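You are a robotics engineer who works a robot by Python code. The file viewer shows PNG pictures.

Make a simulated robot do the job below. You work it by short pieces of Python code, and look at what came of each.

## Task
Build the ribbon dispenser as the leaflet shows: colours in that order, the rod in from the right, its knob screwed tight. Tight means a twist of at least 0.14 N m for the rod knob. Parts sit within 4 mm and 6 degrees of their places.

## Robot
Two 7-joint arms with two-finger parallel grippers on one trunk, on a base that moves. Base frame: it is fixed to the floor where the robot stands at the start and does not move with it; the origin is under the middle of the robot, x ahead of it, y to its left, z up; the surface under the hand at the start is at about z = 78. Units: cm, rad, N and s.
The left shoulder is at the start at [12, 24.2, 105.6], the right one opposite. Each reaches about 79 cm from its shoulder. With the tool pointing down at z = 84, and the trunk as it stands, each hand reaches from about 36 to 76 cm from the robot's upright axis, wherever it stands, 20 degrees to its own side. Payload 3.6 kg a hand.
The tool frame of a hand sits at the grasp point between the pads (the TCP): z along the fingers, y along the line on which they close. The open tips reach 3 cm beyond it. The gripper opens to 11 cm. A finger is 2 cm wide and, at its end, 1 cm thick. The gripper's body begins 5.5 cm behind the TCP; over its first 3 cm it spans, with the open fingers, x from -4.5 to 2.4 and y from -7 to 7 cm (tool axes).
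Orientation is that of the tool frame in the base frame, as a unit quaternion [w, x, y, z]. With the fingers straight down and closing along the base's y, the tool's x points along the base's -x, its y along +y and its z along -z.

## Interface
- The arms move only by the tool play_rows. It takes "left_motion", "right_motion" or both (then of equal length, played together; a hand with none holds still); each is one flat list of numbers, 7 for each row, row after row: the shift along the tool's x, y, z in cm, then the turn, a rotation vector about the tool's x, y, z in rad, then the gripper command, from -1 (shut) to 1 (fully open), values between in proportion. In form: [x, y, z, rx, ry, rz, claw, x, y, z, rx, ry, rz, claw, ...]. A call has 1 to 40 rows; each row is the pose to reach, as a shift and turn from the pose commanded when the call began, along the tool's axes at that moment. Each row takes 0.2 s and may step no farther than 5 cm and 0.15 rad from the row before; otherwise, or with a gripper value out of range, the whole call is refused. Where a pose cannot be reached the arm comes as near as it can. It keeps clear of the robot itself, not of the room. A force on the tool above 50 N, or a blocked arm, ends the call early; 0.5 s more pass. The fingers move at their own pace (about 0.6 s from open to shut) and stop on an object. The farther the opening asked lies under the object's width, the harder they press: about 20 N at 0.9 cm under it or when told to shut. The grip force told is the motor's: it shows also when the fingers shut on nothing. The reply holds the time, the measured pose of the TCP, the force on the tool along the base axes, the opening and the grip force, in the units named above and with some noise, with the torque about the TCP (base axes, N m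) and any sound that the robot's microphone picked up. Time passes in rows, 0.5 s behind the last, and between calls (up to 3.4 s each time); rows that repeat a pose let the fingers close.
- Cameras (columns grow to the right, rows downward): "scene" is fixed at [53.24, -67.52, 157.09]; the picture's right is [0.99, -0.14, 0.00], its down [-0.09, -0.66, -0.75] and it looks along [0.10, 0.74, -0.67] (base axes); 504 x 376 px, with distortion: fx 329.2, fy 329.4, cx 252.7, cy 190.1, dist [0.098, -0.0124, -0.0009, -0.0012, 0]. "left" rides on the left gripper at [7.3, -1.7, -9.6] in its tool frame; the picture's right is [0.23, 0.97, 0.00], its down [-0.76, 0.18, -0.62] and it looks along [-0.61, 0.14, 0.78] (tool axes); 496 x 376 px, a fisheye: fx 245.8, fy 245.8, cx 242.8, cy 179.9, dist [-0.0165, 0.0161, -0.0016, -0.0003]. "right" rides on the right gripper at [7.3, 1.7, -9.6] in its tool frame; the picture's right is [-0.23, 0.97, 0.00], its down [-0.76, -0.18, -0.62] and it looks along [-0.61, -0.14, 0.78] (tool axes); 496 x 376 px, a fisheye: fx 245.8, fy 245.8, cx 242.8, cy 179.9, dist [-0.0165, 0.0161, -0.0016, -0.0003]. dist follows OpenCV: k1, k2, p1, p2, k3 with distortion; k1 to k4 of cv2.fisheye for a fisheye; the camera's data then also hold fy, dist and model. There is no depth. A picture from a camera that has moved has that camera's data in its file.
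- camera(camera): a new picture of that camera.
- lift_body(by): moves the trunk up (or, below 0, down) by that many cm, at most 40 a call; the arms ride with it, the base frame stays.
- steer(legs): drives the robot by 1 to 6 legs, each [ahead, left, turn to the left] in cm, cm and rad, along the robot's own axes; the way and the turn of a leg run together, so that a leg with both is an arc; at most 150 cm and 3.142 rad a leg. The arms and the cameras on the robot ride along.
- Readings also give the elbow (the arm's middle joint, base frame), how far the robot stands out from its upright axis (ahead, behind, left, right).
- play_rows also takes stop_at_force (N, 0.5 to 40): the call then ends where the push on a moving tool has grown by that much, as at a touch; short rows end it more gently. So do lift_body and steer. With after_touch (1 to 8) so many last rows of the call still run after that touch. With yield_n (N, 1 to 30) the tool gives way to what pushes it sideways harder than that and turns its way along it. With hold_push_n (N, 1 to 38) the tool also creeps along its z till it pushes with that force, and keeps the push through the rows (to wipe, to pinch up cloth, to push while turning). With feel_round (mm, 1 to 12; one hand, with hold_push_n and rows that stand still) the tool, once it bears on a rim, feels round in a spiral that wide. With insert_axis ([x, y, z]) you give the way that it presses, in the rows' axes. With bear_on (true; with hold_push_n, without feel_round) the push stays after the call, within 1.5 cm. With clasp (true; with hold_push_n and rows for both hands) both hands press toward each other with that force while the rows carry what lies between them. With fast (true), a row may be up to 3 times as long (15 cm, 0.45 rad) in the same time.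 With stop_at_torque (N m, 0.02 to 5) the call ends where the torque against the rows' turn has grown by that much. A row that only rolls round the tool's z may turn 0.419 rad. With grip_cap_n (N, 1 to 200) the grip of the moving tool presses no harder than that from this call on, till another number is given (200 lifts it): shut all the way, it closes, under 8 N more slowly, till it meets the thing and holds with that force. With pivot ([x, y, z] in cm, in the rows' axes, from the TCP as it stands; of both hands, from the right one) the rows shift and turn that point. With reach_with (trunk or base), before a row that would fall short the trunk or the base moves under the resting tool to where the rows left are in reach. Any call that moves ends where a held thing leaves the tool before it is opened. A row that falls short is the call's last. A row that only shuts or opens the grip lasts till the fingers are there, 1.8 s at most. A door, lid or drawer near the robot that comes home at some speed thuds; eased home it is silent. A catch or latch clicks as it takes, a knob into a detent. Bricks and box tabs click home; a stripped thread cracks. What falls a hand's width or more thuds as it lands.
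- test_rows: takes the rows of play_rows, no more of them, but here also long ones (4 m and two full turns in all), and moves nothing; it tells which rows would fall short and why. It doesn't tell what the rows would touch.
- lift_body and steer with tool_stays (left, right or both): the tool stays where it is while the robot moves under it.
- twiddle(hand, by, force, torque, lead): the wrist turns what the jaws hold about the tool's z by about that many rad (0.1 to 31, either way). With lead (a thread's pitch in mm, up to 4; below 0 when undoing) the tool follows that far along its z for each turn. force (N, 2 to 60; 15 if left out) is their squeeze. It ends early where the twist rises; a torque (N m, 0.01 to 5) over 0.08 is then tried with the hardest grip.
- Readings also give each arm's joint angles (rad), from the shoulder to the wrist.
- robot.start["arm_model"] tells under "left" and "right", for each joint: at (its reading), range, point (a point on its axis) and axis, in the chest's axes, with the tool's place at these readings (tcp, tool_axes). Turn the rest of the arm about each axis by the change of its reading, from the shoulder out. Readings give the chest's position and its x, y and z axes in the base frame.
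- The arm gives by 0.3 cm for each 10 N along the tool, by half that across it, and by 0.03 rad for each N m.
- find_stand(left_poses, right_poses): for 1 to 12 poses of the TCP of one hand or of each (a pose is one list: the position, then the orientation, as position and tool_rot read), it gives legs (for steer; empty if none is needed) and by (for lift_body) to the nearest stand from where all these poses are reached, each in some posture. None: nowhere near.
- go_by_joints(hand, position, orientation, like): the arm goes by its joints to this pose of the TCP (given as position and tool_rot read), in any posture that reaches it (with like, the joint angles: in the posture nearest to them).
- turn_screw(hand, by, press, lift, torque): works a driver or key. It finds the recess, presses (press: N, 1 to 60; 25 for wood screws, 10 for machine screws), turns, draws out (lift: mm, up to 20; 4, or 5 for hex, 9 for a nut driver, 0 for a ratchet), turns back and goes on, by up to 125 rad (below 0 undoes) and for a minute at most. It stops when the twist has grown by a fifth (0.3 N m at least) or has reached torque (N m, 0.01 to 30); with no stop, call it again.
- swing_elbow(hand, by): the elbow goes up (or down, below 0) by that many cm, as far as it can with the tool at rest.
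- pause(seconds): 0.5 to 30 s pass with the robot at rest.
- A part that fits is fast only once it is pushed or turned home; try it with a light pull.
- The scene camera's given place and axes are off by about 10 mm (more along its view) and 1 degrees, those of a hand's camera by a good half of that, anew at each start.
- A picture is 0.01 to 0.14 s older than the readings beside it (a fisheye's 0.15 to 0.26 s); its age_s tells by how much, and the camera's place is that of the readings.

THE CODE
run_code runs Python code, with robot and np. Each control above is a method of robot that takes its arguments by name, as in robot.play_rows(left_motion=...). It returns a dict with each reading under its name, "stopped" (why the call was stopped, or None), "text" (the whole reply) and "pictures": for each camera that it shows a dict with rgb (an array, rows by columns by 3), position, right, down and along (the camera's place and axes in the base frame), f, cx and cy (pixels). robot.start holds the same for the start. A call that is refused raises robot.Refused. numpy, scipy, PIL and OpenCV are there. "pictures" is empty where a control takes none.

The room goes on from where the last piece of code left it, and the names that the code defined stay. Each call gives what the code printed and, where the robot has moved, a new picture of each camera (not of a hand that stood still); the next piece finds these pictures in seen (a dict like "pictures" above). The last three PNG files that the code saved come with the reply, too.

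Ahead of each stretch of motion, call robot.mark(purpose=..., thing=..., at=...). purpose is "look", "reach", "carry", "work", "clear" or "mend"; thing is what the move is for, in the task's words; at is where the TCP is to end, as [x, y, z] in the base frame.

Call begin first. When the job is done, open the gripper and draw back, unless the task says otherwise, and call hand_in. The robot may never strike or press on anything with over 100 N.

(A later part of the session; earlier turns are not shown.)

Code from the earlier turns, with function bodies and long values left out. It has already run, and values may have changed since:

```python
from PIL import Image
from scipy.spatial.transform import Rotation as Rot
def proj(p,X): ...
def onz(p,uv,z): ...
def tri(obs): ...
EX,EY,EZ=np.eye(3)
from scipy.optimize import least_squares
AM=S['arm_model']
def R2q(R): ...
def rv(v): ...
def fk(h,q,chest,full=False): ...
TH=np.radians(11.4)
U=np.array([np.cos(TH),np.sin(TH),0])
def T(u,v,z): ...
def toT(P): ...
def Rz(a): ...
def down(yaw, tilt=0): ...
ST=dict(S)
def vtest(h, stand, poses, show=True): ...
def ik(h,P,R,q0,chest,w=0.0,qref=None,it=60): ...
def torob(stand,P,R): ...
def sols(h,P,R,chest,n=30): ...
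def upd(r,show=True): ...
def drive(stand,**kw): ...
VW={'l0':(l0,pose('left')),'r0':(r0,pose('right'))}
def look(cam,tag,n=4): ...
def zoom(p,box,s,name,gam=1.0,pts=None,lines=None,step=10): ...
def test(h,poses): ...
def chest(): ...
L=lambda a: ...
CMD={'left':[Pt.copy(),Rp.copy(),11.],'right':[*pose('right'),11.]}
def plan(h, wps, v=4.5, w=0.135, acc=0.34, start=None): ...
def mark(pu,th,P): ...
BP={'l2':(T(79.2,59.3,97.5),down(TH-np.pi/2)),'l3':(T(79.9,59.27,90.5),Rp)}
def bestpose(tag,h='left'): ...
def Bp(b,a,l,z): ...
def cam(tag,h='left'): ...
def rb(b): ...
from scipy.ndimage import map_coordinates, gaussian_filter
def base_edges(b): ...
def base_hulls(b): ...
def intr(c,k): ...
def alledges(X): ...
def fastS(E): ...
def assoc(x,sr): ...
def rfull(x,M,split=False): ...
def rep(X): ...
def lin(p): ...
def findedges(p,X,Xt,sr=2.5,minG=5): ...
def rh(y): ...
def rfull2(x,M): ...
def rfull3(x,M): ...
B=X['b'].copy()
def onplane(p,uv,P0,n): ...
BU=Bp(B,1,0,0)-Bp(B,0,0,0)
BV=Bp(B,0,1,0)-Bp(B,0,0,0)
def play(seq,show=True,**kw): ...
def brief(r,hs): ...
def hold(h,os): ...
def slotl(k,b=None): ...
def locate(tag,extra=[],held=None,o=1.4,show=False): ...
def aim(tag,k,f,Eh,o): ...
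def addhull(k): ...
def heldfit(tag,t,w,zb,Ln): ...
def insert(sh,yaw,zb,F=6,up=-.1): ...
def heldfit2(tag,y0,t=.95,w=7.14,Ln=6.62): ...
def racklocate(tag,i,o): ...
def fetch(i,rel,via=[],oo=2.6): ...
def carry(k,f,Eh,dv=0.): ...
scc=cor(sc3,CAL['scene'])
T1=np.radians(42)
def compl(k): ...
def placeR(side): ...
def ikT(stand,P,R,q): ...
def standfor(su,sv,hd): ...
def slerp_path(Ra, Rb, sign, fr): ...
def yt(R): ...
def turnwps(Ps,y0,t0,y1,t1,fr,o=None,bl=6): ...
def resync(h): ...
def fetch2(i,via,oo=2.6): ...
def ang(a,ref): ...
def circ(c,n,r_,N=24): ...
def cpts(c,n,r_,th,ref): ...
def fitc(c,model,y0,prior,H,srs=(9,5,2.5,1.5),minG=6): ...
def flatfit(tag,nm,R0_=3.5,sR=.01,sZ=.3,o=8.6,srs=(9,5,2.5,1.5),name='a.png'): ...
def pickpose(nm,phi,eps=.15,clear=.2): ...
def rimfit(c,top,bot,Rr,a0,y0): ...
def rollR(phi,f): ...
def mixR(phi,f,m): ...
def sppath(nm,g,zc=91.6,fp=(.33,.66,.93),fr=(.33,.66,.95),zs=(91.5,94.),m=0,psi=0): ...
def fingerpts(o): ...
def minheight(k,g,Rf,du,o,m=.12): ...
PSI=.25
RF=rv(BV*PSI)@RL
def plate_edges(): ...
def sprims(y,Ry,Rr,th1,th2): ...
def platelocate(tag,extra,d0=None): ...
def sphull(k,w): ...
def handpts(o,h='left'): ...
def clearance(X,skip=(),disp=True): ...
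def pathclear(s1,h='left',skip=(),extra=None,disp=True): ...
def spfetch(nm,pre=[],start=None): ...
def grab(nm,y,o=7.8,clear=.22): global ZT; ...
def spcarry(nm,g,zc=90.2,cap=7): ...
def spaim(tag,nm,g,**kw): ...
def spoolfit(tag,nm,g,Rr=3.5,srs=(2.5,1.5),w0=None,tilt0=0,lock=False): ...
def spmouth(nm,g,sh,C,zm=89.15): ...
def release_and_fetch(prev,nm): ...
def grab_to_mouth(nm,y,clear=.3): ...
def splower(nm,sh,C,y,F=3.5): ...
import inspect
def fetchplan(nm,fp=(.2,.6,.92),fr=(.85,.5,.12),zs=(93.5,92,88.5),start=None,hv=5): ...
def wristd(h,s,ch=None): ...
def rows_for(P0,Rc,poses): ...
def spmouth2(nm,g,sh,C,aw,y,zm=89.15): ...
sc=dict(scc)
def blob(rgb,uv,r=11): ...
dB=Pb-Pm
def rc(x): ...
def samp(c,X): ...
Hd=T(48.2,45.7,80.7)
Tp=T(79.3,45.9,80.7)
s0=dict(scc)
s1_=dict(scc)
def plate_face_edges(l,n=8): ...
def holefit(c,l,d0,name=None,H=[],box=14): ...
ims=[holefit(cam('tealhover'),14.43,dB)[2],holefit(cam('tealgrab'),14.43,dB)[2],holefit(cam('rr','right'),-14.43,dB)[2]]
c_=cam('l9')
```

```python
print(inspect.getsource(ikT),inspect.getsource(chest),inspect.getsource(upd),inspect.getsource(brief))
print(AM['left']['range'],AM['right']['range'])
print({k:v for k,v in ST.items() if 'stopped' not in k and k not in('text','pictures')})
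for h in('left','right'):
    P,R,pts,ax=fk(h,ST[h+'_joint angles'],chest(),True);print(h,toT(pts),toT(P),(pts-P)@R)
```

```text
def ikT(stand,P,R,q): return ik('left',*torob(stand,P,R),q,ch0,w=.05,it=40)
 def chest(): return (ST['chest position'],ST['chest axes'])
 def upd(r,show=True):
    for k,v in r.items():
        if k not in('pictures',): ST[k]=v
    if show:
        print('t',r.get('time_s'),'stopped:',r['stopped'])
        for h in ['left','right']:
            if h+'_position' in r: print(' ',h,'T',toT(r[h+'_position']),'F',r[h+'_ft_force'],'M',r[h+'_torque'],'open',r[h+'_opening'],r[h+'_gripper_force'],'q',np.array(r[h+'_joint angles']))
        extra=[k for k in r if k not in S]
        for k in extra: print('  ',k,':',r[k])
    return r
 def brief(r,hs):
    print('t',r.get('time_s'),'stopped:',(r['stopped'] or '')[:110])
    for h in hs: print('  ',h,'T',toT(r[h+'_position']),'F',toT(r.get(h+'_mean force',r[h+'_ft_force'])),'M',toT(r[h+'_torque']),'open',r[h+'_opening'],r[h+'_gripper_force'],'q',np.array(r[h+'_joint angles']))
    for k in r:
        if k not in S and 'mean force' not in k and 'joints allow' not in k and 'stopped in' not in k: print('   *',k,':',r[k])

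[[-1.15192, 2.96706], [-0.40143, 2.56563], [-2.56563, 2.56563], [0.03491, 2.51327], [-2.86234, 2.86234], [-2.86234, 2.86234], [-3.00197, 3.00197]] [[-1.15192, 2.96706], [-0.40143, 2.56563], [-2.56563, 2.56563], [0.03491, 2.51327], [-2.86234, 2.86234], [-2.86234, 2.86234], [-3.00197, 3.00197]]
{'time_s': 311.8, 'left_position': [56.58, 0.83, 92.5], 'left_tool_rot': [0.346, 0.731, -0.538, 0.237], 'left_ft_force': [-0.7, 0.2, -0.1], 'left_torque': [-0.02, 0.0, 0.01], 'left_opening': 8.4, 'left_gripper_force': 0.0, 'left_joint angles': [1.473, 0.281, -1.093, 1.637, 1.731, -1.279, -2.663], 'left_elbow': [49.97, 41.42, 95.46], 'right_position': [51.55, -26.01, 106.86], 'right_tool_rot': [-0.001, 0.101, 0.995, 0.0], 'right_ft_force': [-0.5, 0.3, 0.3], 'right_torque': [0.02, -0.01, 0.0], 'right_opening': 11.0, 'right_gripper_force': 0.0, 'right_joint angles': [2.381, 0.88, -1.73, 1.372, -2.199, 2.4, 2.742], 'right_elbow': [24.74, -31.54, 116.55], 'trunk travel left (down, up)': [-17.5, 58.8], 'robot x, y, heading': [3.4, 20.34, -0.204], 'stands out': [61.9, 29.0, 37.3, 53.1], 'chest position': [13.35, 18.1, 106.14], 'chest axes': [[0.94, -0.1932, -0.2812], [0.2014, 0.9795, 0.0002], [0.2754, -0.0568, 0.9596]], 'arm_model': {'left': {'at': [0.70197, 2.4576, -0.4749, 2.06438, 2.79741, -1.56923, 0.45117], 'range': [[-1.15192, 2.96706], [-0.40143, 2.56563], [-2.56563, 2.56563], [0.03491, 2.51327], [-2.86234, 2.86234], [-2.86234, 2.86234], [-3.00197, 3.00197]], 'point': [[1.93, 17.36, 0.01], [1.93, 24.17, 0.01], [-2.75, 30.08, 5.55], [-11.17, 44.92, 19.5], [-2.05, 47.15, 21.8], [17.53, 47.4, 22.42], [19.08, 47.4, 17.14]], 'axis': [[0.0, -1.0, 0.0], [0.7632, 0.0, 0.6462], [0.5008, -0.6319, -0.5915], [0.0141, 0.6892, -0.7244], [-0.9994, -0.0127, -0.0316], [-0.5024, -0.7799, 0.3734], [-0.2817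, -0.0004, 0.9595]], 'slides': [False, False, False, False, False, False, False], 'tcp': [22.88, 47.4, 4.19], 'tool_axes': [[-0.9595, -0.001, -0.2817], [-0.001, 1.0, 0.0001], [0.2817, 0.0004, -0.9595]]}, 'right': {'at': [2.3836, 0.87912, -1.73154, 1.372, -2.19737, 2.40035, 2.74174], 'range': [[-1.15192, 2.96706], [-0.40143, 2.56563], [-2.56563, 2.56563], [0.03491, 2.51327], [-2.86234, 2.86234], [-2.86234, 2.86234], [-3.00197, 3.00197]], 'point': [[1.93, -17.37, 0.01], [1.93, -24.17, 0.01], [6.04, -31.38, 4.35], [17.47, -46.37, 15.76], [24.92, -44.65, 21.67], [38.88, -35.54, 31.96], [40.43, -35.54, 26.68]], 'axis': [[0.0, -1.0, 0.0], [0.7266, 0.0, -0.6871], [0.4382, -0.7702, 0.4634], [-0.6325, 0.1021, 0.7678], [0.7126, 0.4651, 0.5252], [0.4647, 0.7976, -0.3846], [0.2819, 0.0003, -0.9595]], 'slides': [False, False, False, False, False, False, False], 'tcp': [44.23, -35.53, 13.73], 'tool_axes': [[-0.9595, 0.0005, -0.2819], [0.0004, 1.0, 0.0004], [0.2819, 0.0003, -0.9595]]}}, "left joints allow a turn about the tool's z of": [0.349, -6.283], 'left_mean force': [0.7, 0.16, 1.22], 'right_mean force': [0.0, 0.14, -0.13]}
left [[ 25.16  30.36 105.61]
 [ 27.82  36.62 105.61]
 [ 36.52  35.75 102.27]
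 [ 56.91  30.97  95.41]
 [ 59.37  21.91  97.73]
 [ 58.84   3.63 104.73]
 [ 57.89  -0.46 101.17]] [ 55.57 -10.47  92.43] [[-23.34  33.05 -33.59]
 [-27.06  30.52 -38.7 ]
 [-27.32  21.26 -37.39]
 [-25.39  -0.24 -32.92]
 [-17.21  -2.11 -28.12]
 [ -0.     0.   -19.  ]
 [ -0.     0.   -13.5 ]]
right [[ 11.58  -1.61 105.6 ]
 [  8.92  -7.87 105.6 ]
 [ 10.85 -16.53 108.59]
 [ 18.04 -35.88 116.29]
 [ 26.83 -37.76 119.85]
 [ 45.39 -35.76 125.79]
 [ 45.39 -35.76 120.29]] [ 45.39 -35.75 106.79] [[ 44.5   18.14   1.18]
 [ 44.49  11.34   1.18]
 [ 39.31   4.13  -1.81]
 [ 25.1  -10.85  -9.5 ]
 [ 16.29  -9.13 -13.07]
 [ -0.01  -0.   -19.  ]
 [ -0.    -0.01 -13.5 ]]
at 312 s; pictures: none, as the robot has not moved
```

```python
import time
x_,y_,hd_=ST['robot x, y, heading'];A_=Rz(-hd_);chR=(A_@(np.array(ST['chest position'])-[x_,y_,0]),np.array(ST['chest axes'])@A_.T);print(chR,toT(np.array([x_,y_,0])),hd_-TH)
def ikS(h,stand,P,R,q,w=.05,it=30):
    q,e,m,el=ik(h,*torob(stand,P,R),q,chR,w=w,it=it);return q,e,m,toT(Rz(TH+stand[2])@el+T(stand[0],stand[1],0))
def frame(psi,c=(54.16,-.6)):
    b=np.array([c[0],c[1],psi]);return b,Bp(b,1,0,0)-Bp(b,0,0,0),Bp(b,0,1,0)-Bp(b,0,0,0)
def coneR(bu,bv,t,th,high=True):
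    z=-np.cos(t)*bv-np.sin(t)*EZ;x=(-np.sin(t)*bv+np.cos(t)*EZ)*(1 if high else -1)
    return rv(bv*th)@np.c_[x,np.cross(z,x),z]
b2,bu2,bv2=frame(-.37)
print(np.abs(coneR(BU,BV,T1,PSI)-RF).max())
gk=np.array([.3,0,2.3])
def conerange(stand,t=T1,high=True,q0=[1.47,.6,-1.09,1.8,-1.41,1.28,.48]):
    K=Bp(b2,0,15.7,83.95);g=gk*[1 if high else -1,1,1];R=coneR(bu2,bv2,t,0,high);q,e,m,el=ikS('left',stand,K-R@g,R,q0,w=.1,it=60)
    if e>.3: return None
    out=[]
    for s in(1,-1):
        qq=q.copy();th=0;ez=el[2];mm=m
        while abs(th)<1.25:
            R=coneR(bu2,bv2,t,th+s*.1,high);q2,e,m2,el2=ikS('left',stand,K-R@g,R,qq,w=.03,it=14)
            if e>.3 or m2<.08: break
            th+=s*.1;qq=q2;ez=min(ez,el2[2]);mm=min(mm,m2)
        out.append((round(th,1),round(ez),round(mm,2)))
    return out,q.round(2),el.round()
t0=time.time()
for st in[(7.4,19.4,-.4),(7.4,30,-.4),(7.4,40,-.4),(12,19.4,-.4),(12,30,-.4),(12,19.4,-.2),(12,30,-.6),(12,19.4,0),(14,25,-.4)]:
    print(st,conerange(st))
print(time.time()-t0)
```

```text
(array([ 10.2 ,  -0.18, 106.14]), array([[ 0.96,  0.  , -0.28],
       [-0.  ,  1.  ,  0.  ],
       [ 0.28,  0.  ,  0.96]])) [ 7.35 19.27  0.  ] -0.4029675347273536
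4.052314039881821e-15
(7.4, 19.4, -0.4) ([(1.3, 95, np.float64(0.6)), (-1.3, 92, np.float64(0.16))], array([ 1.29,  1.06, -1.1 ,  1.91, -1.54,  1.22, -1.25]), array([52., 55., 97.]))
(7.4, 30, -0.4) ([(1.3, 95, np.float64(0.61)), (-1.0, 91, np.float64(0.13))], array([ 1.41,  0.75, -1.21,  1.76, -1.67,  1.17, -1.06]), array([56., 56., 96.]))
(7.4, 40, -0.4) ([(1.0, 96, np.float64(0.16)), (-0.9, 91, np.float64(0.1))], array([ 1.5 ,  0.45, -1.29,  1.5 , -1.71,  1.13, -1.  ]), array([58., 57., 96.]))
(12, 19.4, -0.4) ([(1.3, 94, np.float64(0.41)), (-1.0, 96, np.float64(0.09))], array([ 1.25,  1.12, -1.11,  2.1 , -1.59,  1.12, -1.1 ]), array([56., 56., 97.]))
(12, 30, -0.4) ([(1.3, 93, np.float64(0.57)), (-0.8, 92, np.float64(0.14))], array([ 1.39,  0.78, -1.24,  1.94, -1.76,  1.1 , -0.87]), array([60., 57., 96.]))
(12, 19.4, -0.2) ([(1.3, 95, np.float64(0.61)), (-1.3, 88, np.float64(0.16))], array([ 1.38,  0.77, -1.22,  1.91, -1.66,  1.24, -1.15]), array([54., 55., 95.]))
(12, 30, -0.6) ([(1.3, 93, np.float64(0.38)), (-0.7, 97, np.float64(0.09))], array([ 1.27,  1.13, -1.15,  2.13, -1.7 ,  0.98, -0.81]), array([62., 58., 98.]))
(12, 19.4, 0) ([(1.2, 95, np.float64(0.32)), (-1.3, 87, np.float64(0.42))], array([ 1.47,  0.44, -1.3 ,  1.67, -1.65,  1.31, -1.26]), array([52., 54., 95.]))
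(14, 25, -0.4) ([(1.3, 93, np.float64(0.41)), (-0.8, 94, np.float64(0.09))], array([ 1.32,  0.95, -1.19,  2.11, -1.73,  1.08, -0.88]), array([60., 57., 96.]))
2.9908995628356934
at 312 s; pictures: none, as the robot has not moved
```

```python
S0=(7.4,19.4,-.4)
def rodR(d,tilt,high,roll=0):
    # d: level direction of the rod's tip; the fingers lean toward the tip by tilt
    z=np.sin(tilt)*d-np.cos(tilt)*EZ;x=(np.cos(tilt)*d+np.sin(tilt)*EZ)*(1 if high else -1)
    return rv(d*roll)@np.c_[x,np.cross(z,x),z]
def allsols(h,st,P,R,n=14):
    return [(q.round(2),round(m,2),toT(Rz(TH+st[2])@el+T(st[0],st[1],0)).round()) for q,m,el in sols(h,*torob(st,P,R),chR,n)]
g2=np.array([0,0,2.])
for high in(True,False):
  for tilt in(0,.5):
    R=rodR(bv2,tilt,high);print('high',high,'tilt',tilt)
    for l in(-37,-16): print('  l',l,allsols('right',S0,Bp(b2,0,l,83.95)-R@g2,R)[:4])
    R=rodR(U,tilt,high)
    for st in[(7.4,19.4,.55),(10,32,.2)]: print('  pick',st,allsols('right',st,T(57,45.9,80.7)-R@g2,R)[:4])
```

```text
high True tilt 0
  l -37 [(array([ 1.73,  1.17, -1.44,  1.8 , -2.25,  1.96, -1.61]), np.float64(0.61), array([ 12., -39., 104.])), (array([-0.64,  2.13,  0.68,  1.8 , -1.72,  1.42, -1.42]), np.float64(0.44), array([ 14., -37., 115.])), (array([ 1.96,  1.16, -1.72,  1.8 ,  2.17, -1.82,  2.75]), np.float64(0.26), array([ 12., -39., 107.])), (array([ 2.54, -0.18,  2.53,  1.8 ,  0.6 ,  0.94, -2.81]), np.float64(0.04), array([ 34., -14., 123.]))]
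  l -16 [(array([ 2.09,  0.66, -1.89,  1.88, -1.92,  1.61, -0.9 ]), np.float64(0.63), array([ 26., -33., 111.])), (array([ 1.49,  0.63, -1.13,  1.88,  2.24, -2.38, -2.69]), np.float64(0.31), array([ 26., -33.,  97.]))]
  pick (7.4, 19.4, 0.55) [(array([ 1.87,  0.24, -1.71,  1.44,  2.13, -1.72, -0.86]), np.float64(0.64), array([ 59.,  17., 106.])), (array([ 1.96,  0.22, -1.85,  1.44, -1.9 ,  1.59,  1.27]), np.float64(0.62), array([ 59.,  18., 108.]))]
  pick (10, 32, 0.2) [(array([ 1.88,  0.08, -1.72,  1.56, -2.07,  1.71,  1.16]), np.float64(0.48), array([ 57.,  17., 106.])), (array([ 1.89,  0.08, -1.74,  1.56,  2.12, -1.69, -0.95]), np.float64(0.48), array([ 57.,  17., 106.]))]
high True tilt 0.5
  l -37 [(array([ 1.79,  1.27, -1.59,  1.58, -1.59,  1.63, -1.85]), np.float64(0.93), array([  9., -39., 105.])), (array([ 1.05,  1.12, -0.56,  1.58, -2.11,  2.07, -1.96]), np.float64(0.75), array([ 10., -38.,  96.])), (array([-0.5 ,  2.18,  0.26,  1.58, -0.8 ,  1.18, -2.06]), np.float64(0.38), array([ 13., -37., 117.])), (array([ 1.75,  1.27, -1.54,  1.58,  2.52, -1.65,  2.28]), np.float64(0.34), array([  9., -39., 104.]))]
  l -16 [(array([ 1.73,  0.95, -1.52,  1.9 , -1.72,  1.37, -1.11]), np.float64(0.61), array([ 19., -37., 103.])), (array([-0.82,  2.33,  0.84,  1.9 , -1.16,  0.9 , -1.18]), np.float64(0.23), array([ 21., -36., 114.]))]
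  pick (7.4, 19.4, 0.55) [(array([ 1.7 ,  0.17, -1.59,  1.67,  1.74, -2.21, -0.34]), np.float64(0.57), array([ 58.,  19., 101.])), (array([ 2.04,  0.09, -1.99,  1.67, -2.38,  1.71,  1.66]), np.float64(0.49), array([ 57.,  21., 110.])), (array([ 1.37,  0.11, -1.23,  1.67,  2.58,  2.7 ,  0.61]), np.float64(0.16), array([55., 19., 92.])), (array([ 0.79, -0.4 , -0.5 ,  1.67,  1.41,  2.7 , -0.31]), np.float64(0.0), array([37., 25., 82.]))]
  pick (10, 32, 0.2) [(array([ 1.84,  0.01, -1.76,  1.83,  1.71, -1.98, -0.43]), np.float64(0.41), array([ 57.,  19., 105.])), (array([ 2.06, -0.06, -1.96,  1.83, -2.41,  1.66,  1.66]), np.float64(0.35), array([ 56.,  21., 111.])), (array([ 1.35,  0.  , -1.34,  1.83,  2.59,  2.69,  0.55]), np.float64(0.17), array([53., 19., 91.]))]
high False tilt 0
  l -37 [(array([ 1.92,  1.17, -1.68,  1.8 , -2.14,  1.84,  1.59]), np.float64(0.71), array([ 12., -39., 106.])), (array([ 1.4 ,  1.11, -1.  ,  1.8 ,  2.19, -2.2 , -0.21]), np.float64(0.66), array([ 12., -38., 100.])), (array([-0.65,  2.12,  0.7 ,  1.8 ,  2.24, -1.44, -0.6 ]), np.float64(0.45), array([ 14., -37., 114.])), (array([-0.64,  2.12,  0.68,  1.8 , -1.72,  1.42,  1.72]), np.float64(0.44), array([ 14., -37., 115.]))]
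  l -16 [(array([ 2.06,  0.66, -1.85,  1.88,  2.18, -1.65,  0.08]), np.float64(0.63), array([ 26., -33., 110.])), (array([-0.92,  2.53,  1.08,  1.88,  2.2 , -1.46, -0.02]), np.float64(0.04), array([ 27., -32., 114.])), (array([-0.92,  2.53,  1.08,  1.88, -1.77,  1.46,  2.28]), np.float64(0.04), array([ 27., -32., 114.]))]
  pick (7.4, 19.4, 0.55) [(array([ 1.71,  0.24, -1.49,  1.44,  2.06, -1.95,  2.38]), np.float64(0.62), array([ 59.,  17., 101.])), (array([ 1.77,  0.25, -1.57,  1.44, -2.24,  1.86, -1.99]), np.float64(0.62), array([ 59.,  17., 103.])), (array([ 2.19,  0.11, -2.19,  1.44, -1.47,  1.27, -1.84]), np.float64(0.38), array([ 57.,  20., 114.]))]
  pick (10, 32, 0.2) [(array([ 1.67,  0.08, -1.47,  1.56, -2.43,  2.02, -2.15]), np.float64(0.43), array([ 57.,  17., 100.]))]
high False tilt 0.5
  l -37 [(array([ 1.26,  1.21, -0.89,  1.58,  2.45, -1.87, -0.69]), np.float64(0.41), array([  9., -39., 100.])), (array([ 1.82,  1.27, -1.62,  1.58,  2.53, -1.62, -0.88]), np.float64(0.33), array([  9., -39., 105.])), (array([ 2.02, -0.2 ,  1.89,  1.58, -0.85, -2.23, -2.15]), np.float64(0.2), array([ 39., -17., 110.])), (array([-0.79,  1.95,  0.81,  1.58,  2.67, -1.41, -1.08]), np.float64(0.19), array([ 10., -39., 110.]))]
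  l -16 [(array([ 1.49,  0.92, -1.2 ,  1.9 ,  2.16, -1.57, -0.23]), np.float64(0.62), array([ 19., -37.,  99.])), (array([ 1.88,  0.94, -1.71,  1.9 ,  2.23, -1.26, -0.4 ]), np.float64(0.62), array([ 19., -37., 106.])), (array([ 1.95,  0.94, -1.8 ,  1.9 , -1.55,  1.2 ,  2.04]), np.float64(0.62), array([ 19., -37., 107.])), (array([-0.86,  2.3 ,  0.91,  1.9 ,  2.41, -0.94, -0.66]), np.float64(0.26), array([ 20., -36., 113.]))]
  pick (7.4, 19.4, 0.55) [(array([ 2.04,  0.09, -1.99,  1.67, -2.37,  1.71, -1.48]), np.float64(0.49), array([ 57.,  21., 110.])), (array([ 0.79, -0.4 , -0.5 ,  1.67,  0.55, -2.69,  1.97]), np.float64(0.0), array([37., 25., 82.]))]
  pick (10, 32, 0.2) [(array([ 2.07, -0.06, -1.96,  1.83, -2.41,  1.66, -1.48]), np.float64(0.35), array([ 56.,  21., 111.])), (array([ 1.94, -0.01, -1.85,  1.83,  1.72, -1.85,  2.69]), np.float64(0.31), array([ 57.,  20., 107.]))]
at 312 s; pictures: none, as the robot has not moved
```

```python
S1=(8,15,-.4)
def turned(th,lp=3.5):
    b0=np.array([B[0]+toT(dB)[0],B[1]+toT(dB)[1],B[2]]);pv=toT(Bp(b0,0,lp,0));ps=b0[2]-th
    return frame(ps,(pv[0]+lp*np.sin(ps),pv[1]-lp*np.cos(ps)))
b1,bu1,bv1=turned(0);b2,bu2,bv2=turned(.33);print(b1,b2,toT(Bp(b2,-5.03,-16.2,0)),toT(Bp(b2,0,-28,0)))
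print(conerange(S1))
def frameR(bv,tilt=0): return rodR(-bv,tilt,True)
for b_,bv_ in[(b1,bv1),(b2,bv2)]: print('frame',allsols('left',S1,Bp(b_,0,-13.3,82.6),frameR(bv_)))
for ph in(-1.8,-1.5,-1.1,-.7):
    R=down(TH+ph,T1);print('knob',ph,allsols('left',S1,T(80.5,5.15,79.4)-R@gk,R))
x_,y_,hd_=ST['robot x, y, heading'];rob=lambda p:np.array([x_,y_,0])+Rz(hd_)@np.array(p,float)
qn=np.array(ST['left_joint angles'])
for p,yaw,tl in[((42,28,102),-1.2,.2),((44,30,104),-.8,.4)]:
    Pn=rob(p);Rn=rodR(Rz(hd_+yaw)@np.array([1.,0,0]),tl,True)
    for q,m,el in sols('left',Pn,Rn,chest(),14):
        if q[4]<0 and q[5]>0 and q[2]<0:
            path=[fk('left',qn+f*(q-qn),chest()) for f in np.linspace(0,1,13)]
            print(p,q.round(2),round(m,2),toT(el).round(),[toT(a[0]).round().tolist() for a in path]);pathclear([(a[0],a[1],8.4) for a in path])
```

```text
[54.18 -0.61 -0.01] [53.05 -0.41 -0.34] [ 42.94 -14.04   0.  ] [ 43.78 -26.84   0.  ]
([(1.3, 95, np.float64(0.46)), (-1.0, 99, np.float64(0.13))], array([ 1.19,  1.24, -1.06,  2.06, -1.46,  1.15, -1.27]), array([49., 55., 99.]))
frame [(array([ 1.97, -0.13, -1.89,  1.18, -1.79,  1.57, -0.38]), np.float64(0.27), array([ 54.,  14., 108.]))]
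frame [(array([ 1.76, -0.09, -1.59,  1.39, -2.26,  1.88, -0.63]), np.float64(0.32), array([ 55.,  15., 103.])), (array([ 1.62, -0.09, -1.42,  1.39,  2.02, -2.09, -2.49]), np.float64(0.31), array([54., 15., 99.]))]
knob -1.8 [(array([ 1.32,  0.29, -0.34,  0.77,  1.79, -1.93, -0.68]), np.float64(0.69), array([57., 29., 93.])), (array([ 1.42, -0.11,  0.8 ,  0.77,  2.26,  2.31,  0.6 ]), np.float64(0.29), array([55., 20., 94.])), (array([ 1.97,  0.39, -2.49,  0.77, -2.76, -1.21, -1.36]), np.float64(0.07), array([ 60.,  30., 107.]))]
knob -1.5 [(array([ 1.29,  0.56, -0.8 ,  1.13,  1.88, -1.42, -0.42]), np.float64(0.96), array([57., 37., 93.])), (array([ 1.79,  0.67, -1.81,  1.13, -1.12,  0.9 ,  1.93]), np.float64(0.75), array([ 59.,  38., 103.])), (array([ 1.27,  0.54, -0.74,  1.13, -2.14,  1.46,  1.89]), np.float64(0.73), array([56., 36., 92.])), (array([ 1.57,  0.68, -1.39,  1.13,  2.2 , -1.09, -0.57]), np.float64(0.66), array([58., 39., 99.])), (array([ 1.12,  0.06,  0.18,  1.13,  1.32, -2.1 , -0.4 ]), np.float64(0.46), array([52., 25., 87.])), (array([ 1.29, -0.25,  0.79,  1.13,  2.29,  2.27,  0.84]), np.float64(0.15), array([51., 17., 91.])), (array([ 1.32, -0.28,  0.87,  1.13,  0.7 , -2.26, -0.71]), np.float64(0.12), array([51., 16., 92.]))]
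knob -1.1 [(array([ 1.48,  0.75, -1.31,  1.43,  1.6 , -0.94,  0.17]), np.float64(1.08), array([57., 41., 97.])), (array([ 0.98,  0.31, -0.25,  1.43,  1.27, -1.66,  0.07]), np.float64(0.71), array([52., 32., 85.])), (array([ 1.02, -0.21,  0.41,  1.43,  2.64,  2.02,  1.54]), np.float64(0.19), array([47., 19., 85.])), (array([-1.06,  2.5 ,  0.84,  1.43,  2.1 , -0.34, -0.1 ]), np.float64(0.06), array([ 59.,  38., 110.]))]
knob -0.7 [(array([ 1.36,  0.7 , -1.17,  1.58,  1.14, -1.18,  0.92]), np.float64(0.93), array([57., 40., 95.])), (array([ 1.03,  0.47, -0.6 ,  1.58,  1.03, -1.49,  0.71]), np.float64(0.87), array([53., 36., 86.])), (array([ 1.87,  0.71, -1.93,  1.58,  1.17, -0.79,  1.16]), np.float64(0.64), array([ 59.,  39., 105.])), (array([ 1.94,  0.68, -2.03,  1.58, -2.35,  0.73, -2.32]), np.float64(0.51), array([ 59.,  39., 107.])), (array([ 0.89, -0.18,  0.17,  1.58,  2.62,  1.8 ,  2.16]), np.float64(0.22), array([45., 20., 82.]))]
(42, 28, 102) [ 1.99  1.23 -1.17  2.17 -1.97  2.22 -0.95] 0.34 [ 51.  58. 108.] [[56.0, -10.0, 92.0], [61.0, -11.0, 98.0], [65.0, -10.0, 104.0], [66.0, -8.0, 111.0], [63.0, -5.0, 117.0], [59.0, -2.0, 120.0], [55.0, 2.0, 120.0], [51.0, 5.0, 118.0], [50.0, 8.0, 113.0], [50.0, 12.0, 109.0], [52.0, 17.0, 105.0], [55.0, 23.0, 103.0], [57.0, 29.0, 102.0]]
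clear (1.5, 'disp') row 0 [1.5, 8.6, 14.1, 17.8, 19.0, 20.5, 22.7, 23.9, 21.9, 18.4, 14.7, 13.5, 17.4]
(44, 30, 104) [ 1.69  1.3  -0.78  2.17 -2.01  2.12 -0.59] 0.34 [ 49.  60. 106.] [[56.0, -10.0, 92.0], [62.0, -10.0, 98.0], [66.0, -9.0, 104.0], [68.0, -6.0, 111.0], [67.0, -2.0, 117.0], [63.0, 2.0, 121.0], [59.0, 5.0, 122.0], [55.0, 8.0, 120.0], [53.0, 10.0, 116.0], [53.0, 14.0, 111.0], [55.0, 18.0, 107.0], [57.0, 24.0, 105.0], [60.0, 30.0, 104.0]]
clear (1.5, 'disp') row 0 [1.5, 8.9, 14.5, 17.5, 19.0, 20.8, 23.3, 25.2, 23.9, 21.5, 17.2, 16.7, 18.2]
at 312 s; pictures: none, as the robot has not moved
```

```python
Pn=rob((42,28,102));Rn=rodR(Rz(hd_-1.2)@np.array([1.,0,0]),.2,True)
mark('clear','orange spool',Pn)
r=robot.go_by_joints(hand='left',position=L(Pn),orientation=L(R2q(Rn)),like=[1.99,1.23,-1.17,2.17,-1.97,2.22,-.95]);upd(r)
CMD['left']=[Pn,Rn,8.4]
p=look('scene','sc2',8);s2=dict(scc);s2['rgb']=p['rgb'];zoom(s2,(150,100,330,280),6,'a.png',.7)
```

```text
t 316.4 stopped: None
  left T [ 56.96  28.64 102.02] F [0.9, 0.6, 0.1] M [0.01, -0.01, 0.02] open 8.4 0.1 q [ 1.99  1.23 -1.17  2.17 -1.97  2.22 -0.95]
  right T [ 45.4  -35.67 106.88] F [-0.5, 0.1, 0.1] M [-0.01, -0.02, 0.01] open 11.0 0.1 q [ 2.39  0.88 -1.73  1.37 -2.2   2.4   2.74]
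at 316 s; pictures: scene, left, a.png
```

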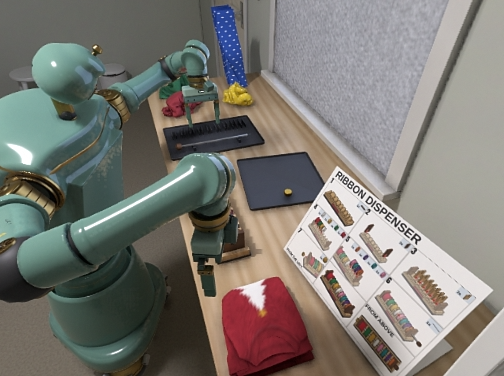

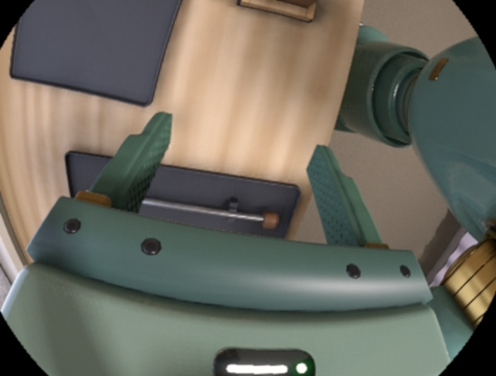

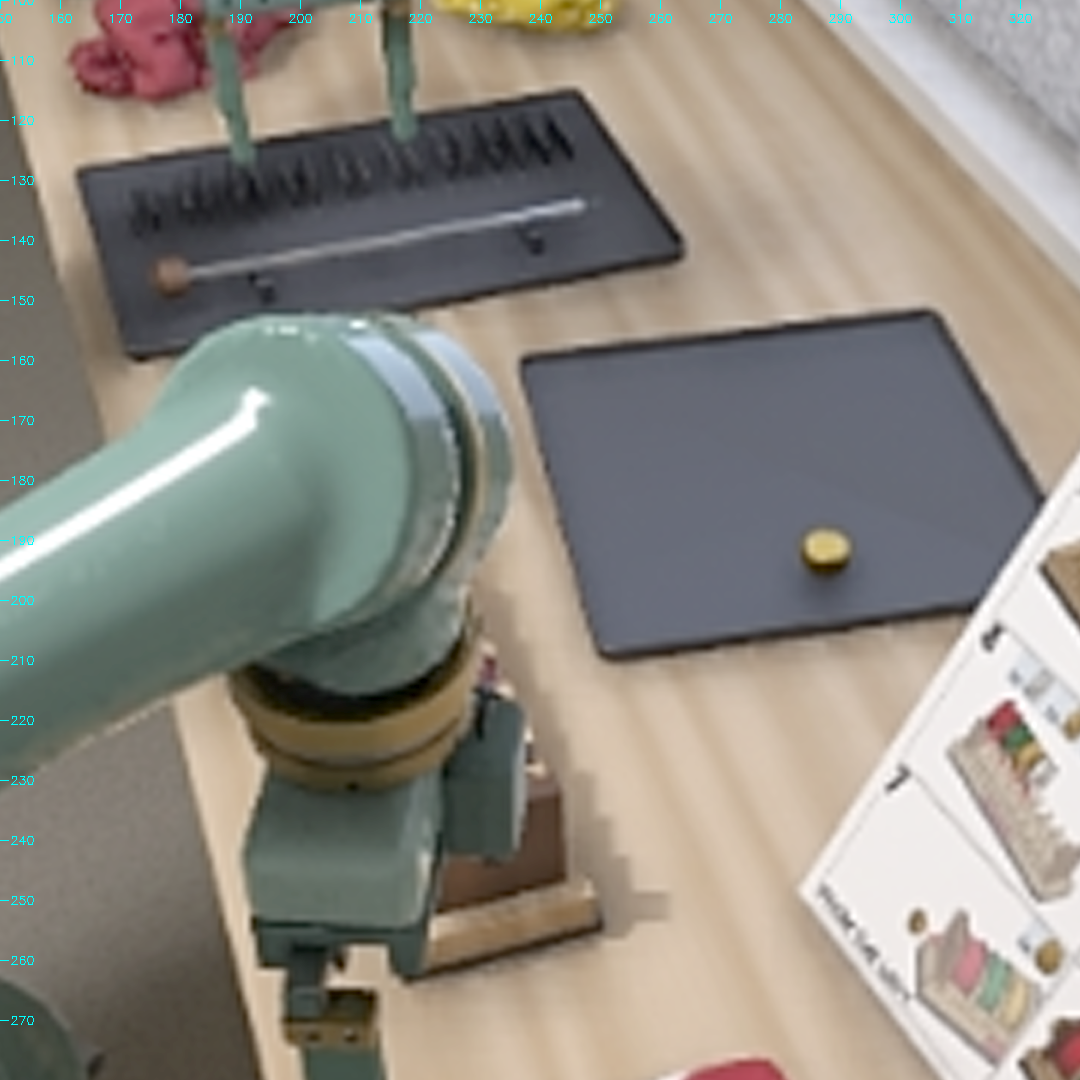

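```python
look('left','ln',8);BP['ln']=tuple(CMD['left'][:2]);c_=cam('ln');zoom(c_,(135,185,295,240),7,'a.png',.65)
for a,b in[((270.8,220),(178.7,146)),((232.5,212.3),(193.2,143.7))]:
    X,e=tri([(c_,np.array(a)),(s2,np.array(b))]);print(toT(X),e)
print(toT(onz(s2,np.array([[181.7,145.7],[247.3,134.3]]),80.7)))
SR=(8,20,.5);Rp=rodR(U,.5,True);g2=np.array([0,0,1.7]);Pp=T(58.5,45.9,80.7)-Rp@g2
print(allsols('right',SR,Pp,Rp)[:3])
r=vtest('right',SR,[(Pp+7*EZ,Rp),(Pp,Rp)])
```

```text
[48.44 45.71 81.05] [array([-0.4, -0.4]), array([-0.2, -0.1])]
[54.59 45.31 81.04] [array([0.2, 0.2]), array([0.1, 0. ])]
[[49.77 45.96 80.7 ]
 [78.66 45.33 80.7 ]]
[(array([ 1.71,  0.12, -1.61,  1.61,  1.7 , -2.13, -0.43]), np.float64(0.52), array([ 58.,  19., 101.])), (array([ 1.89,  0.09, -1.83,  1.61, -2.59,  1.88,  1.47]), np.float64(0.27), array([ 58.,  19., 106.])), (array([ 0.85, -0.36, -0.57,  1.61,  0.68, -2.69, -1.09]), np.float64(0.04), array([40., 24., 83.]))]
(8, 20, 0.5) every row is in reach
at 316 s; pictures: scene, a.png
```

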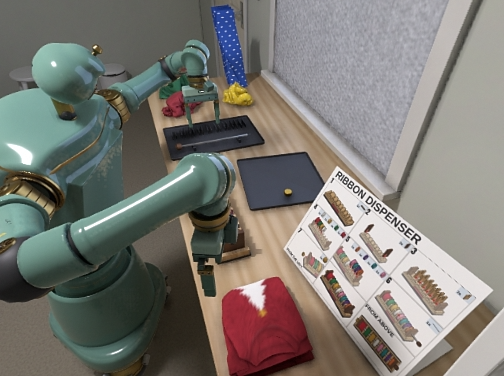

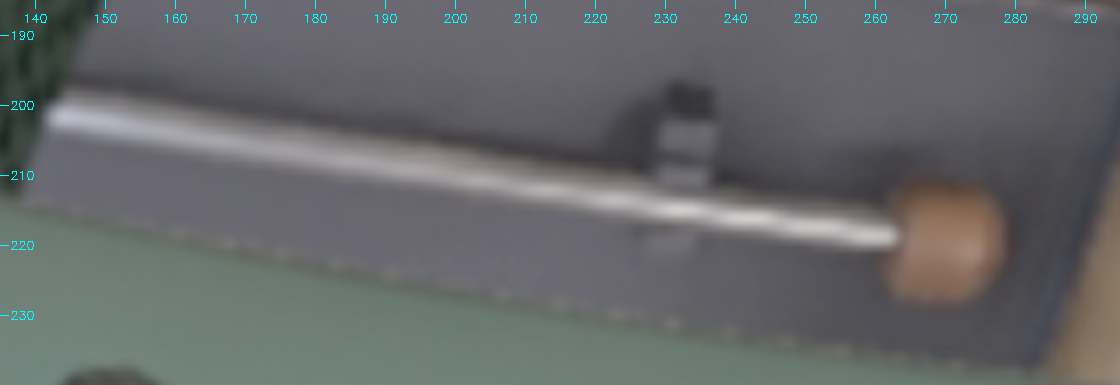

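```python
SR=(8,21,.58)
mark('reach','rod',Pp)
r=drive(SR)
x_,y_,hd_=ST['robot x, y, heading'];print(toT(np.array([x_,y_,0])),hd_-TH)
for h in('left','right'): resync(h);print(h,toT(CMD[h][0]))
p=look('scene','sc3',6);s3=dict(scc);s3['rgb']=p['rgb'];zoom(s3,(150,100,330,290),5.5,'a.png',.7)
```

```text
t 319.3 stopped: None
  left T [ 28.21  67.12 102.  ] F [0.0, 0.6, 0.0] M [-0.04, 0.01, 0.01] open 8.4 0.1 q [ 2.    1.22 -1.17  2.17 -1.97  2.23 -0.95]
  right T [ 74.83  21.24 106.86] F [-0.4, -0.8, -0.2] M [0.03, 0.02, -0.01] open 11.0 0.0 q [ 2.39  0.88 -1.73  1.37 -2.2   2.41  2.74]
[ 7.71 20.64  0.  ] 0.5680324652726465
left [ 28.35  67.16 102.02]
right [ 74.81  21.24 106.84]
at 319 s; pictures: scene, right, left, a.png
```

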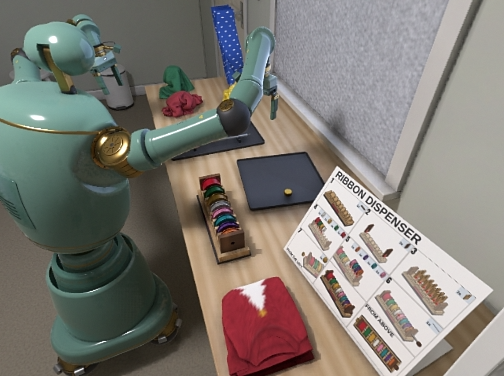

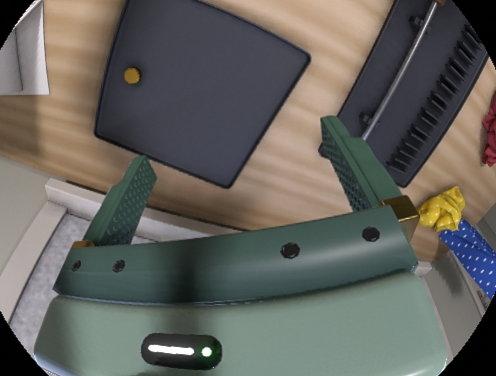

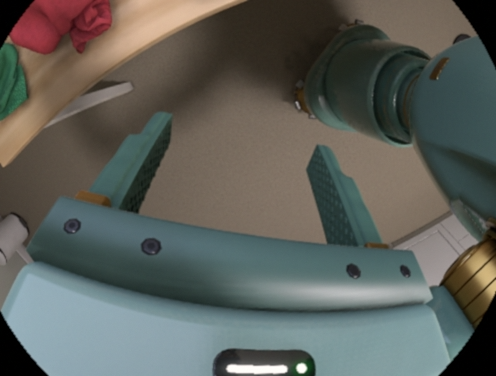

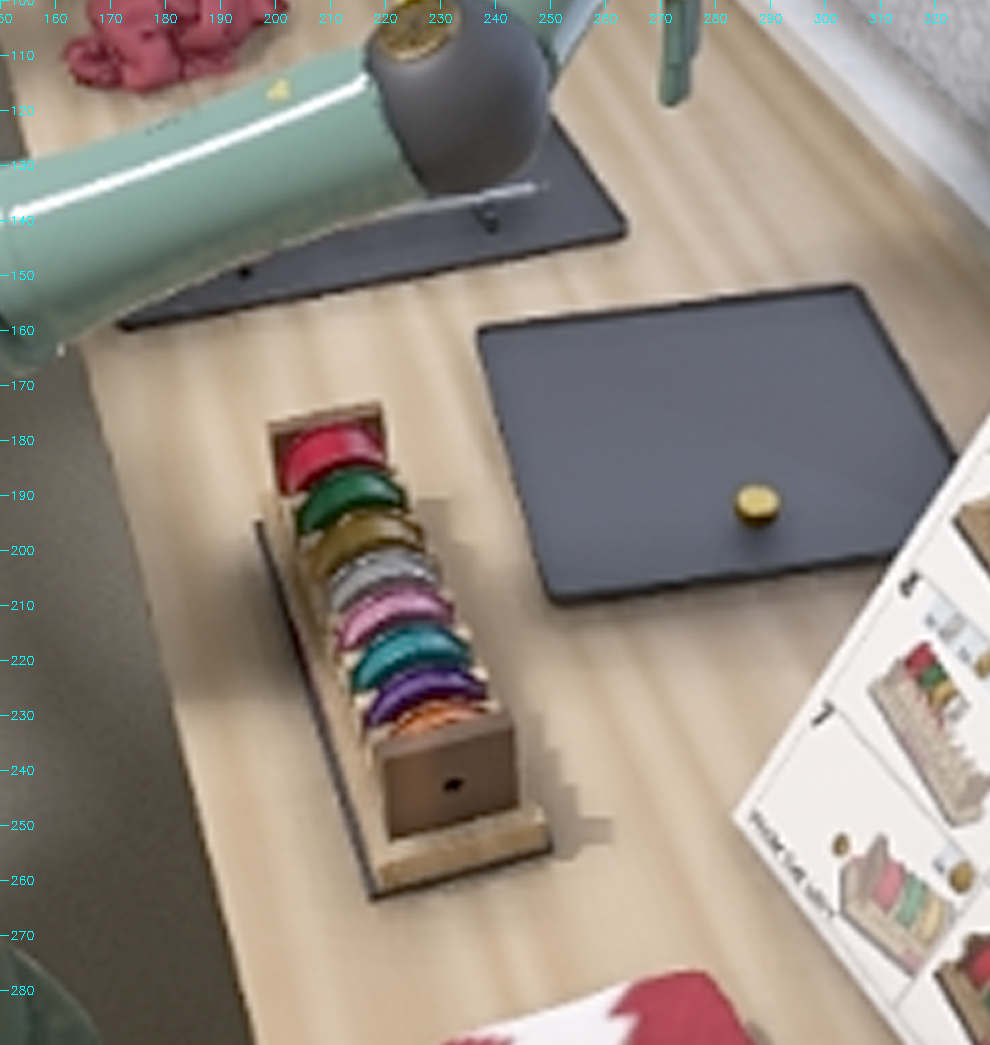

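```python
look('right','rv0',8);BP['rv0']=tuple(CMD['right'][:2])
Pp=T(58.5,45.7,80.8)-Rp@g2;Ph=Pp+6.5*EZ;P=CMD['right'][0]
s1=plan('right',[(Ph+T(2,-3,4),rv(.85*Rot.from_matrix(Rp@CMD['right'][1].T).as_rotvec())@CMD['right'][1],5,5),(Ph,Rp,4.5)],v=4,w=.147);s1+=[s1[-1]]
print(len(s1));r=test('right',s1+[(Pp,Rp)])
def qpath(h,s,q=None):
    q=np.array(q if q is not None else ST[h+'_joint angles']);out=[]
    for p in s:
        q,e,m,el=ik(h,p[0],p[1],q,chest(),w=.03,it=14);out.append(np.r_[q,e,toT(el)])
    return np.array(out)
print(qpath('right',s1)[::3].round(2))
```

```text
21
every row is in reach
[[  2.38   0.87  -1.73   1.39  -2.2    2.4    2.72   0.    59.64  -1.14 116.3 ]
 [  2.35   0.79  -1.75   1.5   -2.19   2.34   2.55   0.    60.16   1.25 116.42]
 [  2.32   0.69  -1.78   1.61  -2.18   2.26   2.36   0.    60.54   4.61 116.63]
 [  2.29   0.57  -1.81   1.69  -2.2    2.16   2.18   0.    60.54   8.5  116.72]
 [  2.27   0.43  -1.84   1.74  -2.22   2.06   1.99   0.    60.06  12.66 116.58]
 [  2.23   0.31  -1.88   1.76  -2.25   1.94   1.79   0.    59.21  16.62 115.96]
 [  2.19   0.21  -1.93   1.77  -2.3    1.8    1.6    0.    58.45  19.63 114.62]]
at 319 s; pictures: scene
```

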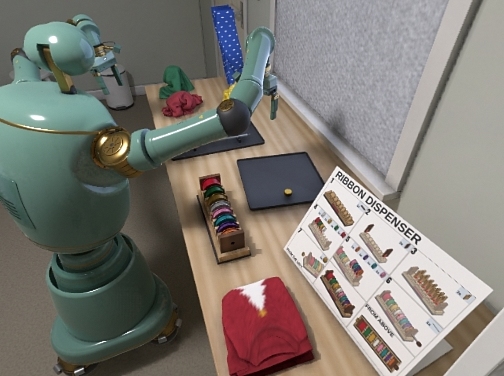

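```python
mark('reach','rod',Pp);r=play({'right':s1});look('right','rv1',6);BP['rv1']=tuple(CMD['right'][:2])
c_=cam('rv1','right');zoom(c_,(130,0,360,260),4,'a.png',.7,lines=[[T(49.7,45.8+d,80.8),T(78.6,45.4+d,80.8)] for d in(-.5,.5)],step=20)
```

```text
t 324.0 stopped: 
   right T [57.58 45.78 88.64] F [-1.04  0.41  0.5 ] M [ 0.02 -0.02 -0.02] open 4.51 0.0 q [ 2.17  0.2  -1.92  1.78 -2.33  1.8   1.57]
at 324 s; pictures: scene, right, a.png
```

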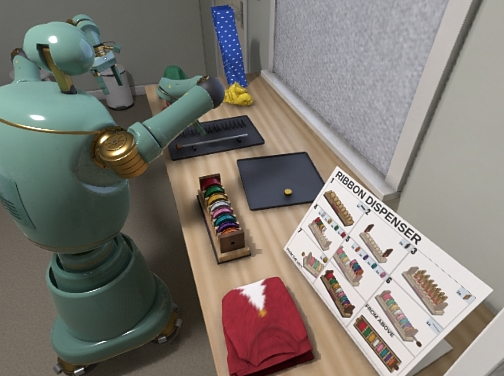

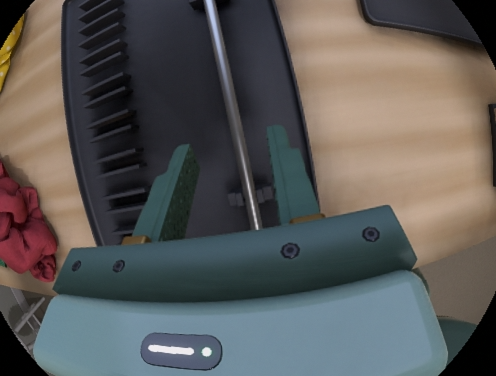

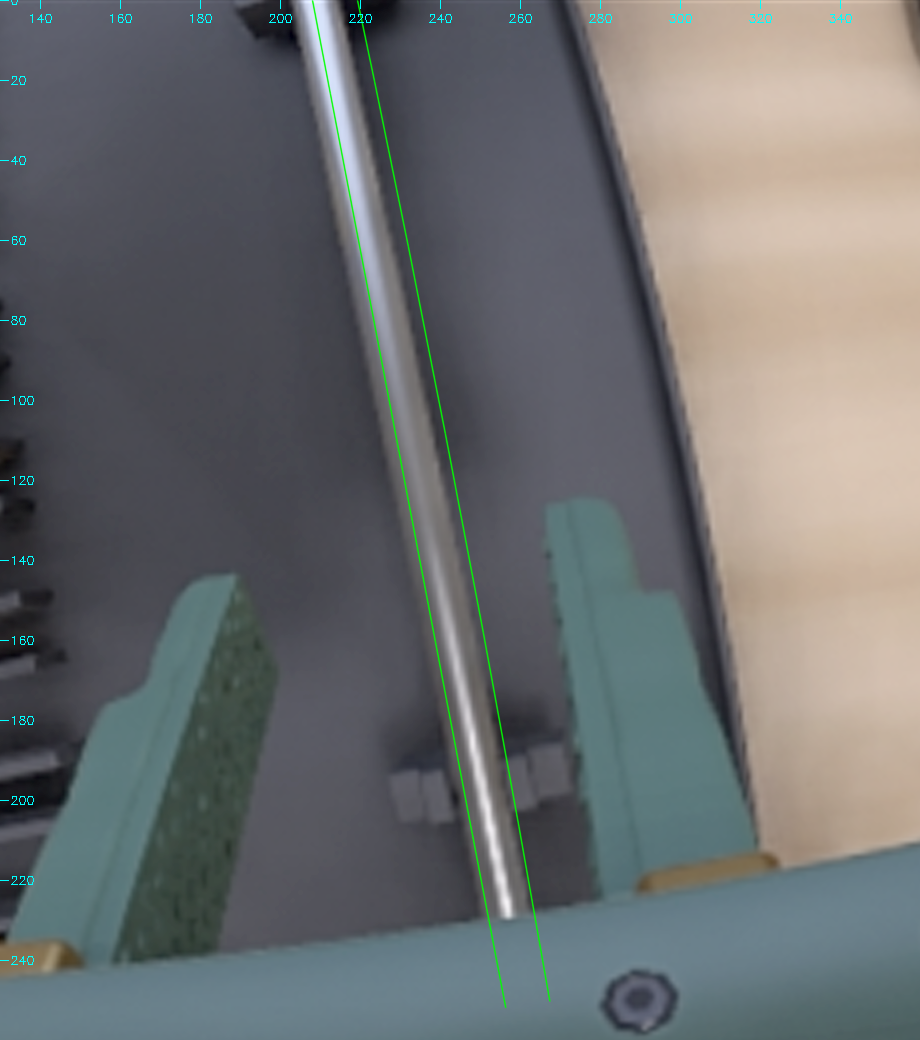

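```python
def prof(c,A,d,s,half=1.1,al=.6):
    X=A+s*d;w=np.cross(d,X-c['position']);w/=np.linalg.norm(w);ds=np.arange(-half,half+.001,.025);pr=0
    for o in np.linspace(-al,al,7):
        uv=proj(c,X+o*d+ds[:,None]*w);pr=pr+np.stack([map_coordinates(c['rgb'][...,k].astype(float),[uv[:,1],uv[:,0]],order=3,mode='nearest') for k in range(3)],1)/7
    return ds,pr,X,w
def rodedges(c,A,d,ss,show=False):
    out=[]
    for s in ss:
        ds,pr,X,w=prof(c,A,d,s);ch=gaussian_filter((pr[:,0]-pr[:,2])/(pr.mean(1)+10),1);g=np.gradient(ch)
        i0=np.argmax(g*(ds<-.1)*(ds>-.95));i1=np.argmin(g*(ds>.1)*(ds<.95));out.append((X+ds[i0]*w,X+ds[i1]*w))
        if show: print(round(s,1),ds[i0].round(2),ds[i1].round(2),'w',(ds[i1]-ds[i0]).round(2))
    return out
A0r=T(58.5,45.85,80.8)
e1=rodedges(c_,A0r,U,[-6,-2,0,2,4,6,8,10,12],True)
c0=cam('rv0','right');e0=rodedges(c0,A0r,U,[-6,-2,0,2,4,6,8,10,12,17],True)
def rfit(y):
    A=T(58.5,y[0],y[1]);d=T(1,y[2],0);r=[]
    for c,E in[(c_,e1),(c0,e0)]:
        for a,b in E:
            m=(a+b)/2-c['position'];n=np.cross(d,m);r.append((A-c['position'])@n/np.linalg.norm(n))
    return r
s=least_squares(rfit,[45.8,80.8,0],loss='soft_l1',f_scale=.05);print(s.x.round(4).tolist(),s.fun.round(2))
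zoom(c0,(330,0,470,170),6,'a.png',.7,lines=[[T(50,s.x[0]-8.5*s.x[2],s.x[1]),T(78,s.x[0]+19.5*s.x[2],s.x[1])]])
```

```text
-6 -0.55 0.55 w 1.1
-2 -0.55 0.57 w 1.12
0 -0.5 0.55 w 1.05
2 -0.53 0.57 w 1.1
4 -0.53 0.57 w 1.1
6 -0.5 0.62 w 1.12
8 -0.5 0.62 w 1.12
10 -0.5 0.62 w 1.12
12 -0.5 0.62 w 1.12
-6 -0.85 0.37 w 1.22
-2 -0.85 0.35 w 1.2
0 -0.83 0.35 w 1.17
2 -0.85 0.35 w 1.2
4 -0.85 0.35 w 1.2
6 -0.85 0.35 w 1.2
8 -0.88 0.32 w 1.2
10 -0.88 0.32 w 1.2
12 -0.9 0.3 w 1.2
17 -0.8 0.67 w 1.47
[45.9549, 80.2204, 0.0027] [ 0.01  0.01  0.    0.01  0.01 -0.02 -0.01 -0.01 -0.   -0.03 -0.01 -0.02 -0.    0.    0.01  0.04  0.04  0.07 -0.16]
at 324 s; pictures: a.png
```

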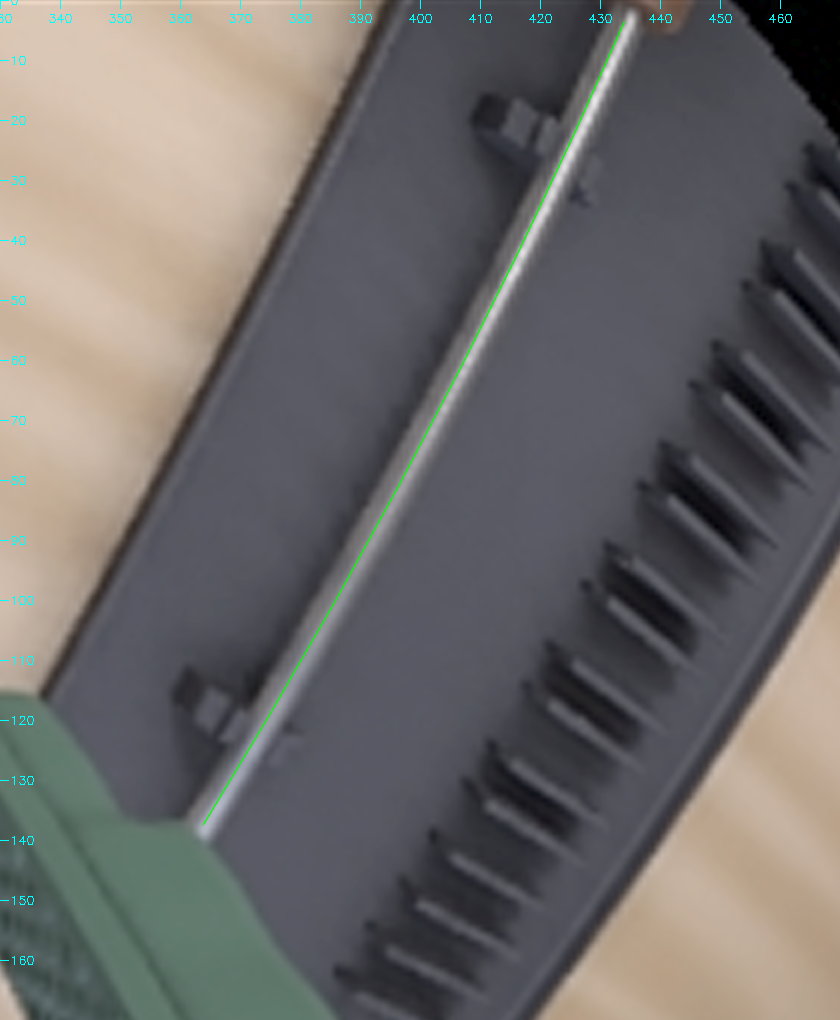

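```python
dR=T(1,.003,0);dR/=np.linalg.norm(dR);Rp=rodR(dR,.5,True);Pp=T(58.5,45.92,80.6)-Rp@g2
Pc=CMD['right'][0]+(Pp-bestpose('rv1','right')[0])
r=play({'right':plan('right',[(Pc+2.5*EZ,Rp,3.2,1),(Pc,Rp,3)],v=1.6,acc=.4)+[(Pc,Rp,0)]*3})
look('right','rv2',6);BP['rv2']=tuple(CMD['right'][:2]);F0r=np.array(ST['right_mean force']);assert .7<ST['right_opening']<1.2
mark('carry','rod',Bp(b2,0,-37,84))
r=play({'right':plan('right',[(Pc+3*EZ,Rp,0)],v=1.0,acc=.3)+[(Pc+3*EZ,Rp,0)]*3})
look('right','rv3',6);BP['rv3']=tuple(CMD['right'][:2])
ims=[zoom(VW[t][0],(150,0,300,200),4,None,.7,step=20) for t in('rv2','rv3')];Image.fromarray(np.hstack(ims)).save('a.png')
p=look('scene','sc4',6);s4=dict(scc);s4['rgb']=p['rgb'];zoom(s4,(150,90,280,170),8,'b.png',.7,lines=[[T(49.7,45.9,83.6),T(78.6,45.9,83.6)]])
```

```text
t 327.1 stopped: 
   right T [57.5  45.94 82.14] F [-0.04 -0.24 -0.01] M [-0.    0.04  0.01] open 0.93 19.7 q [ 2.04  0.17 -1.98  1.74 -2.42  1.74  1.66]
t 329.0 stopped: 
   right T [57.79 45.81 85.1 ] F [-0.1  -0.23 -1.21] M [0. 0. 0.] open 0.93 19.8 q [ 2.09  0.19 -1.96  1.76 -2.38  1.76  1.61]
at 329 s; pictures: scene, right, a.png, b.png
```

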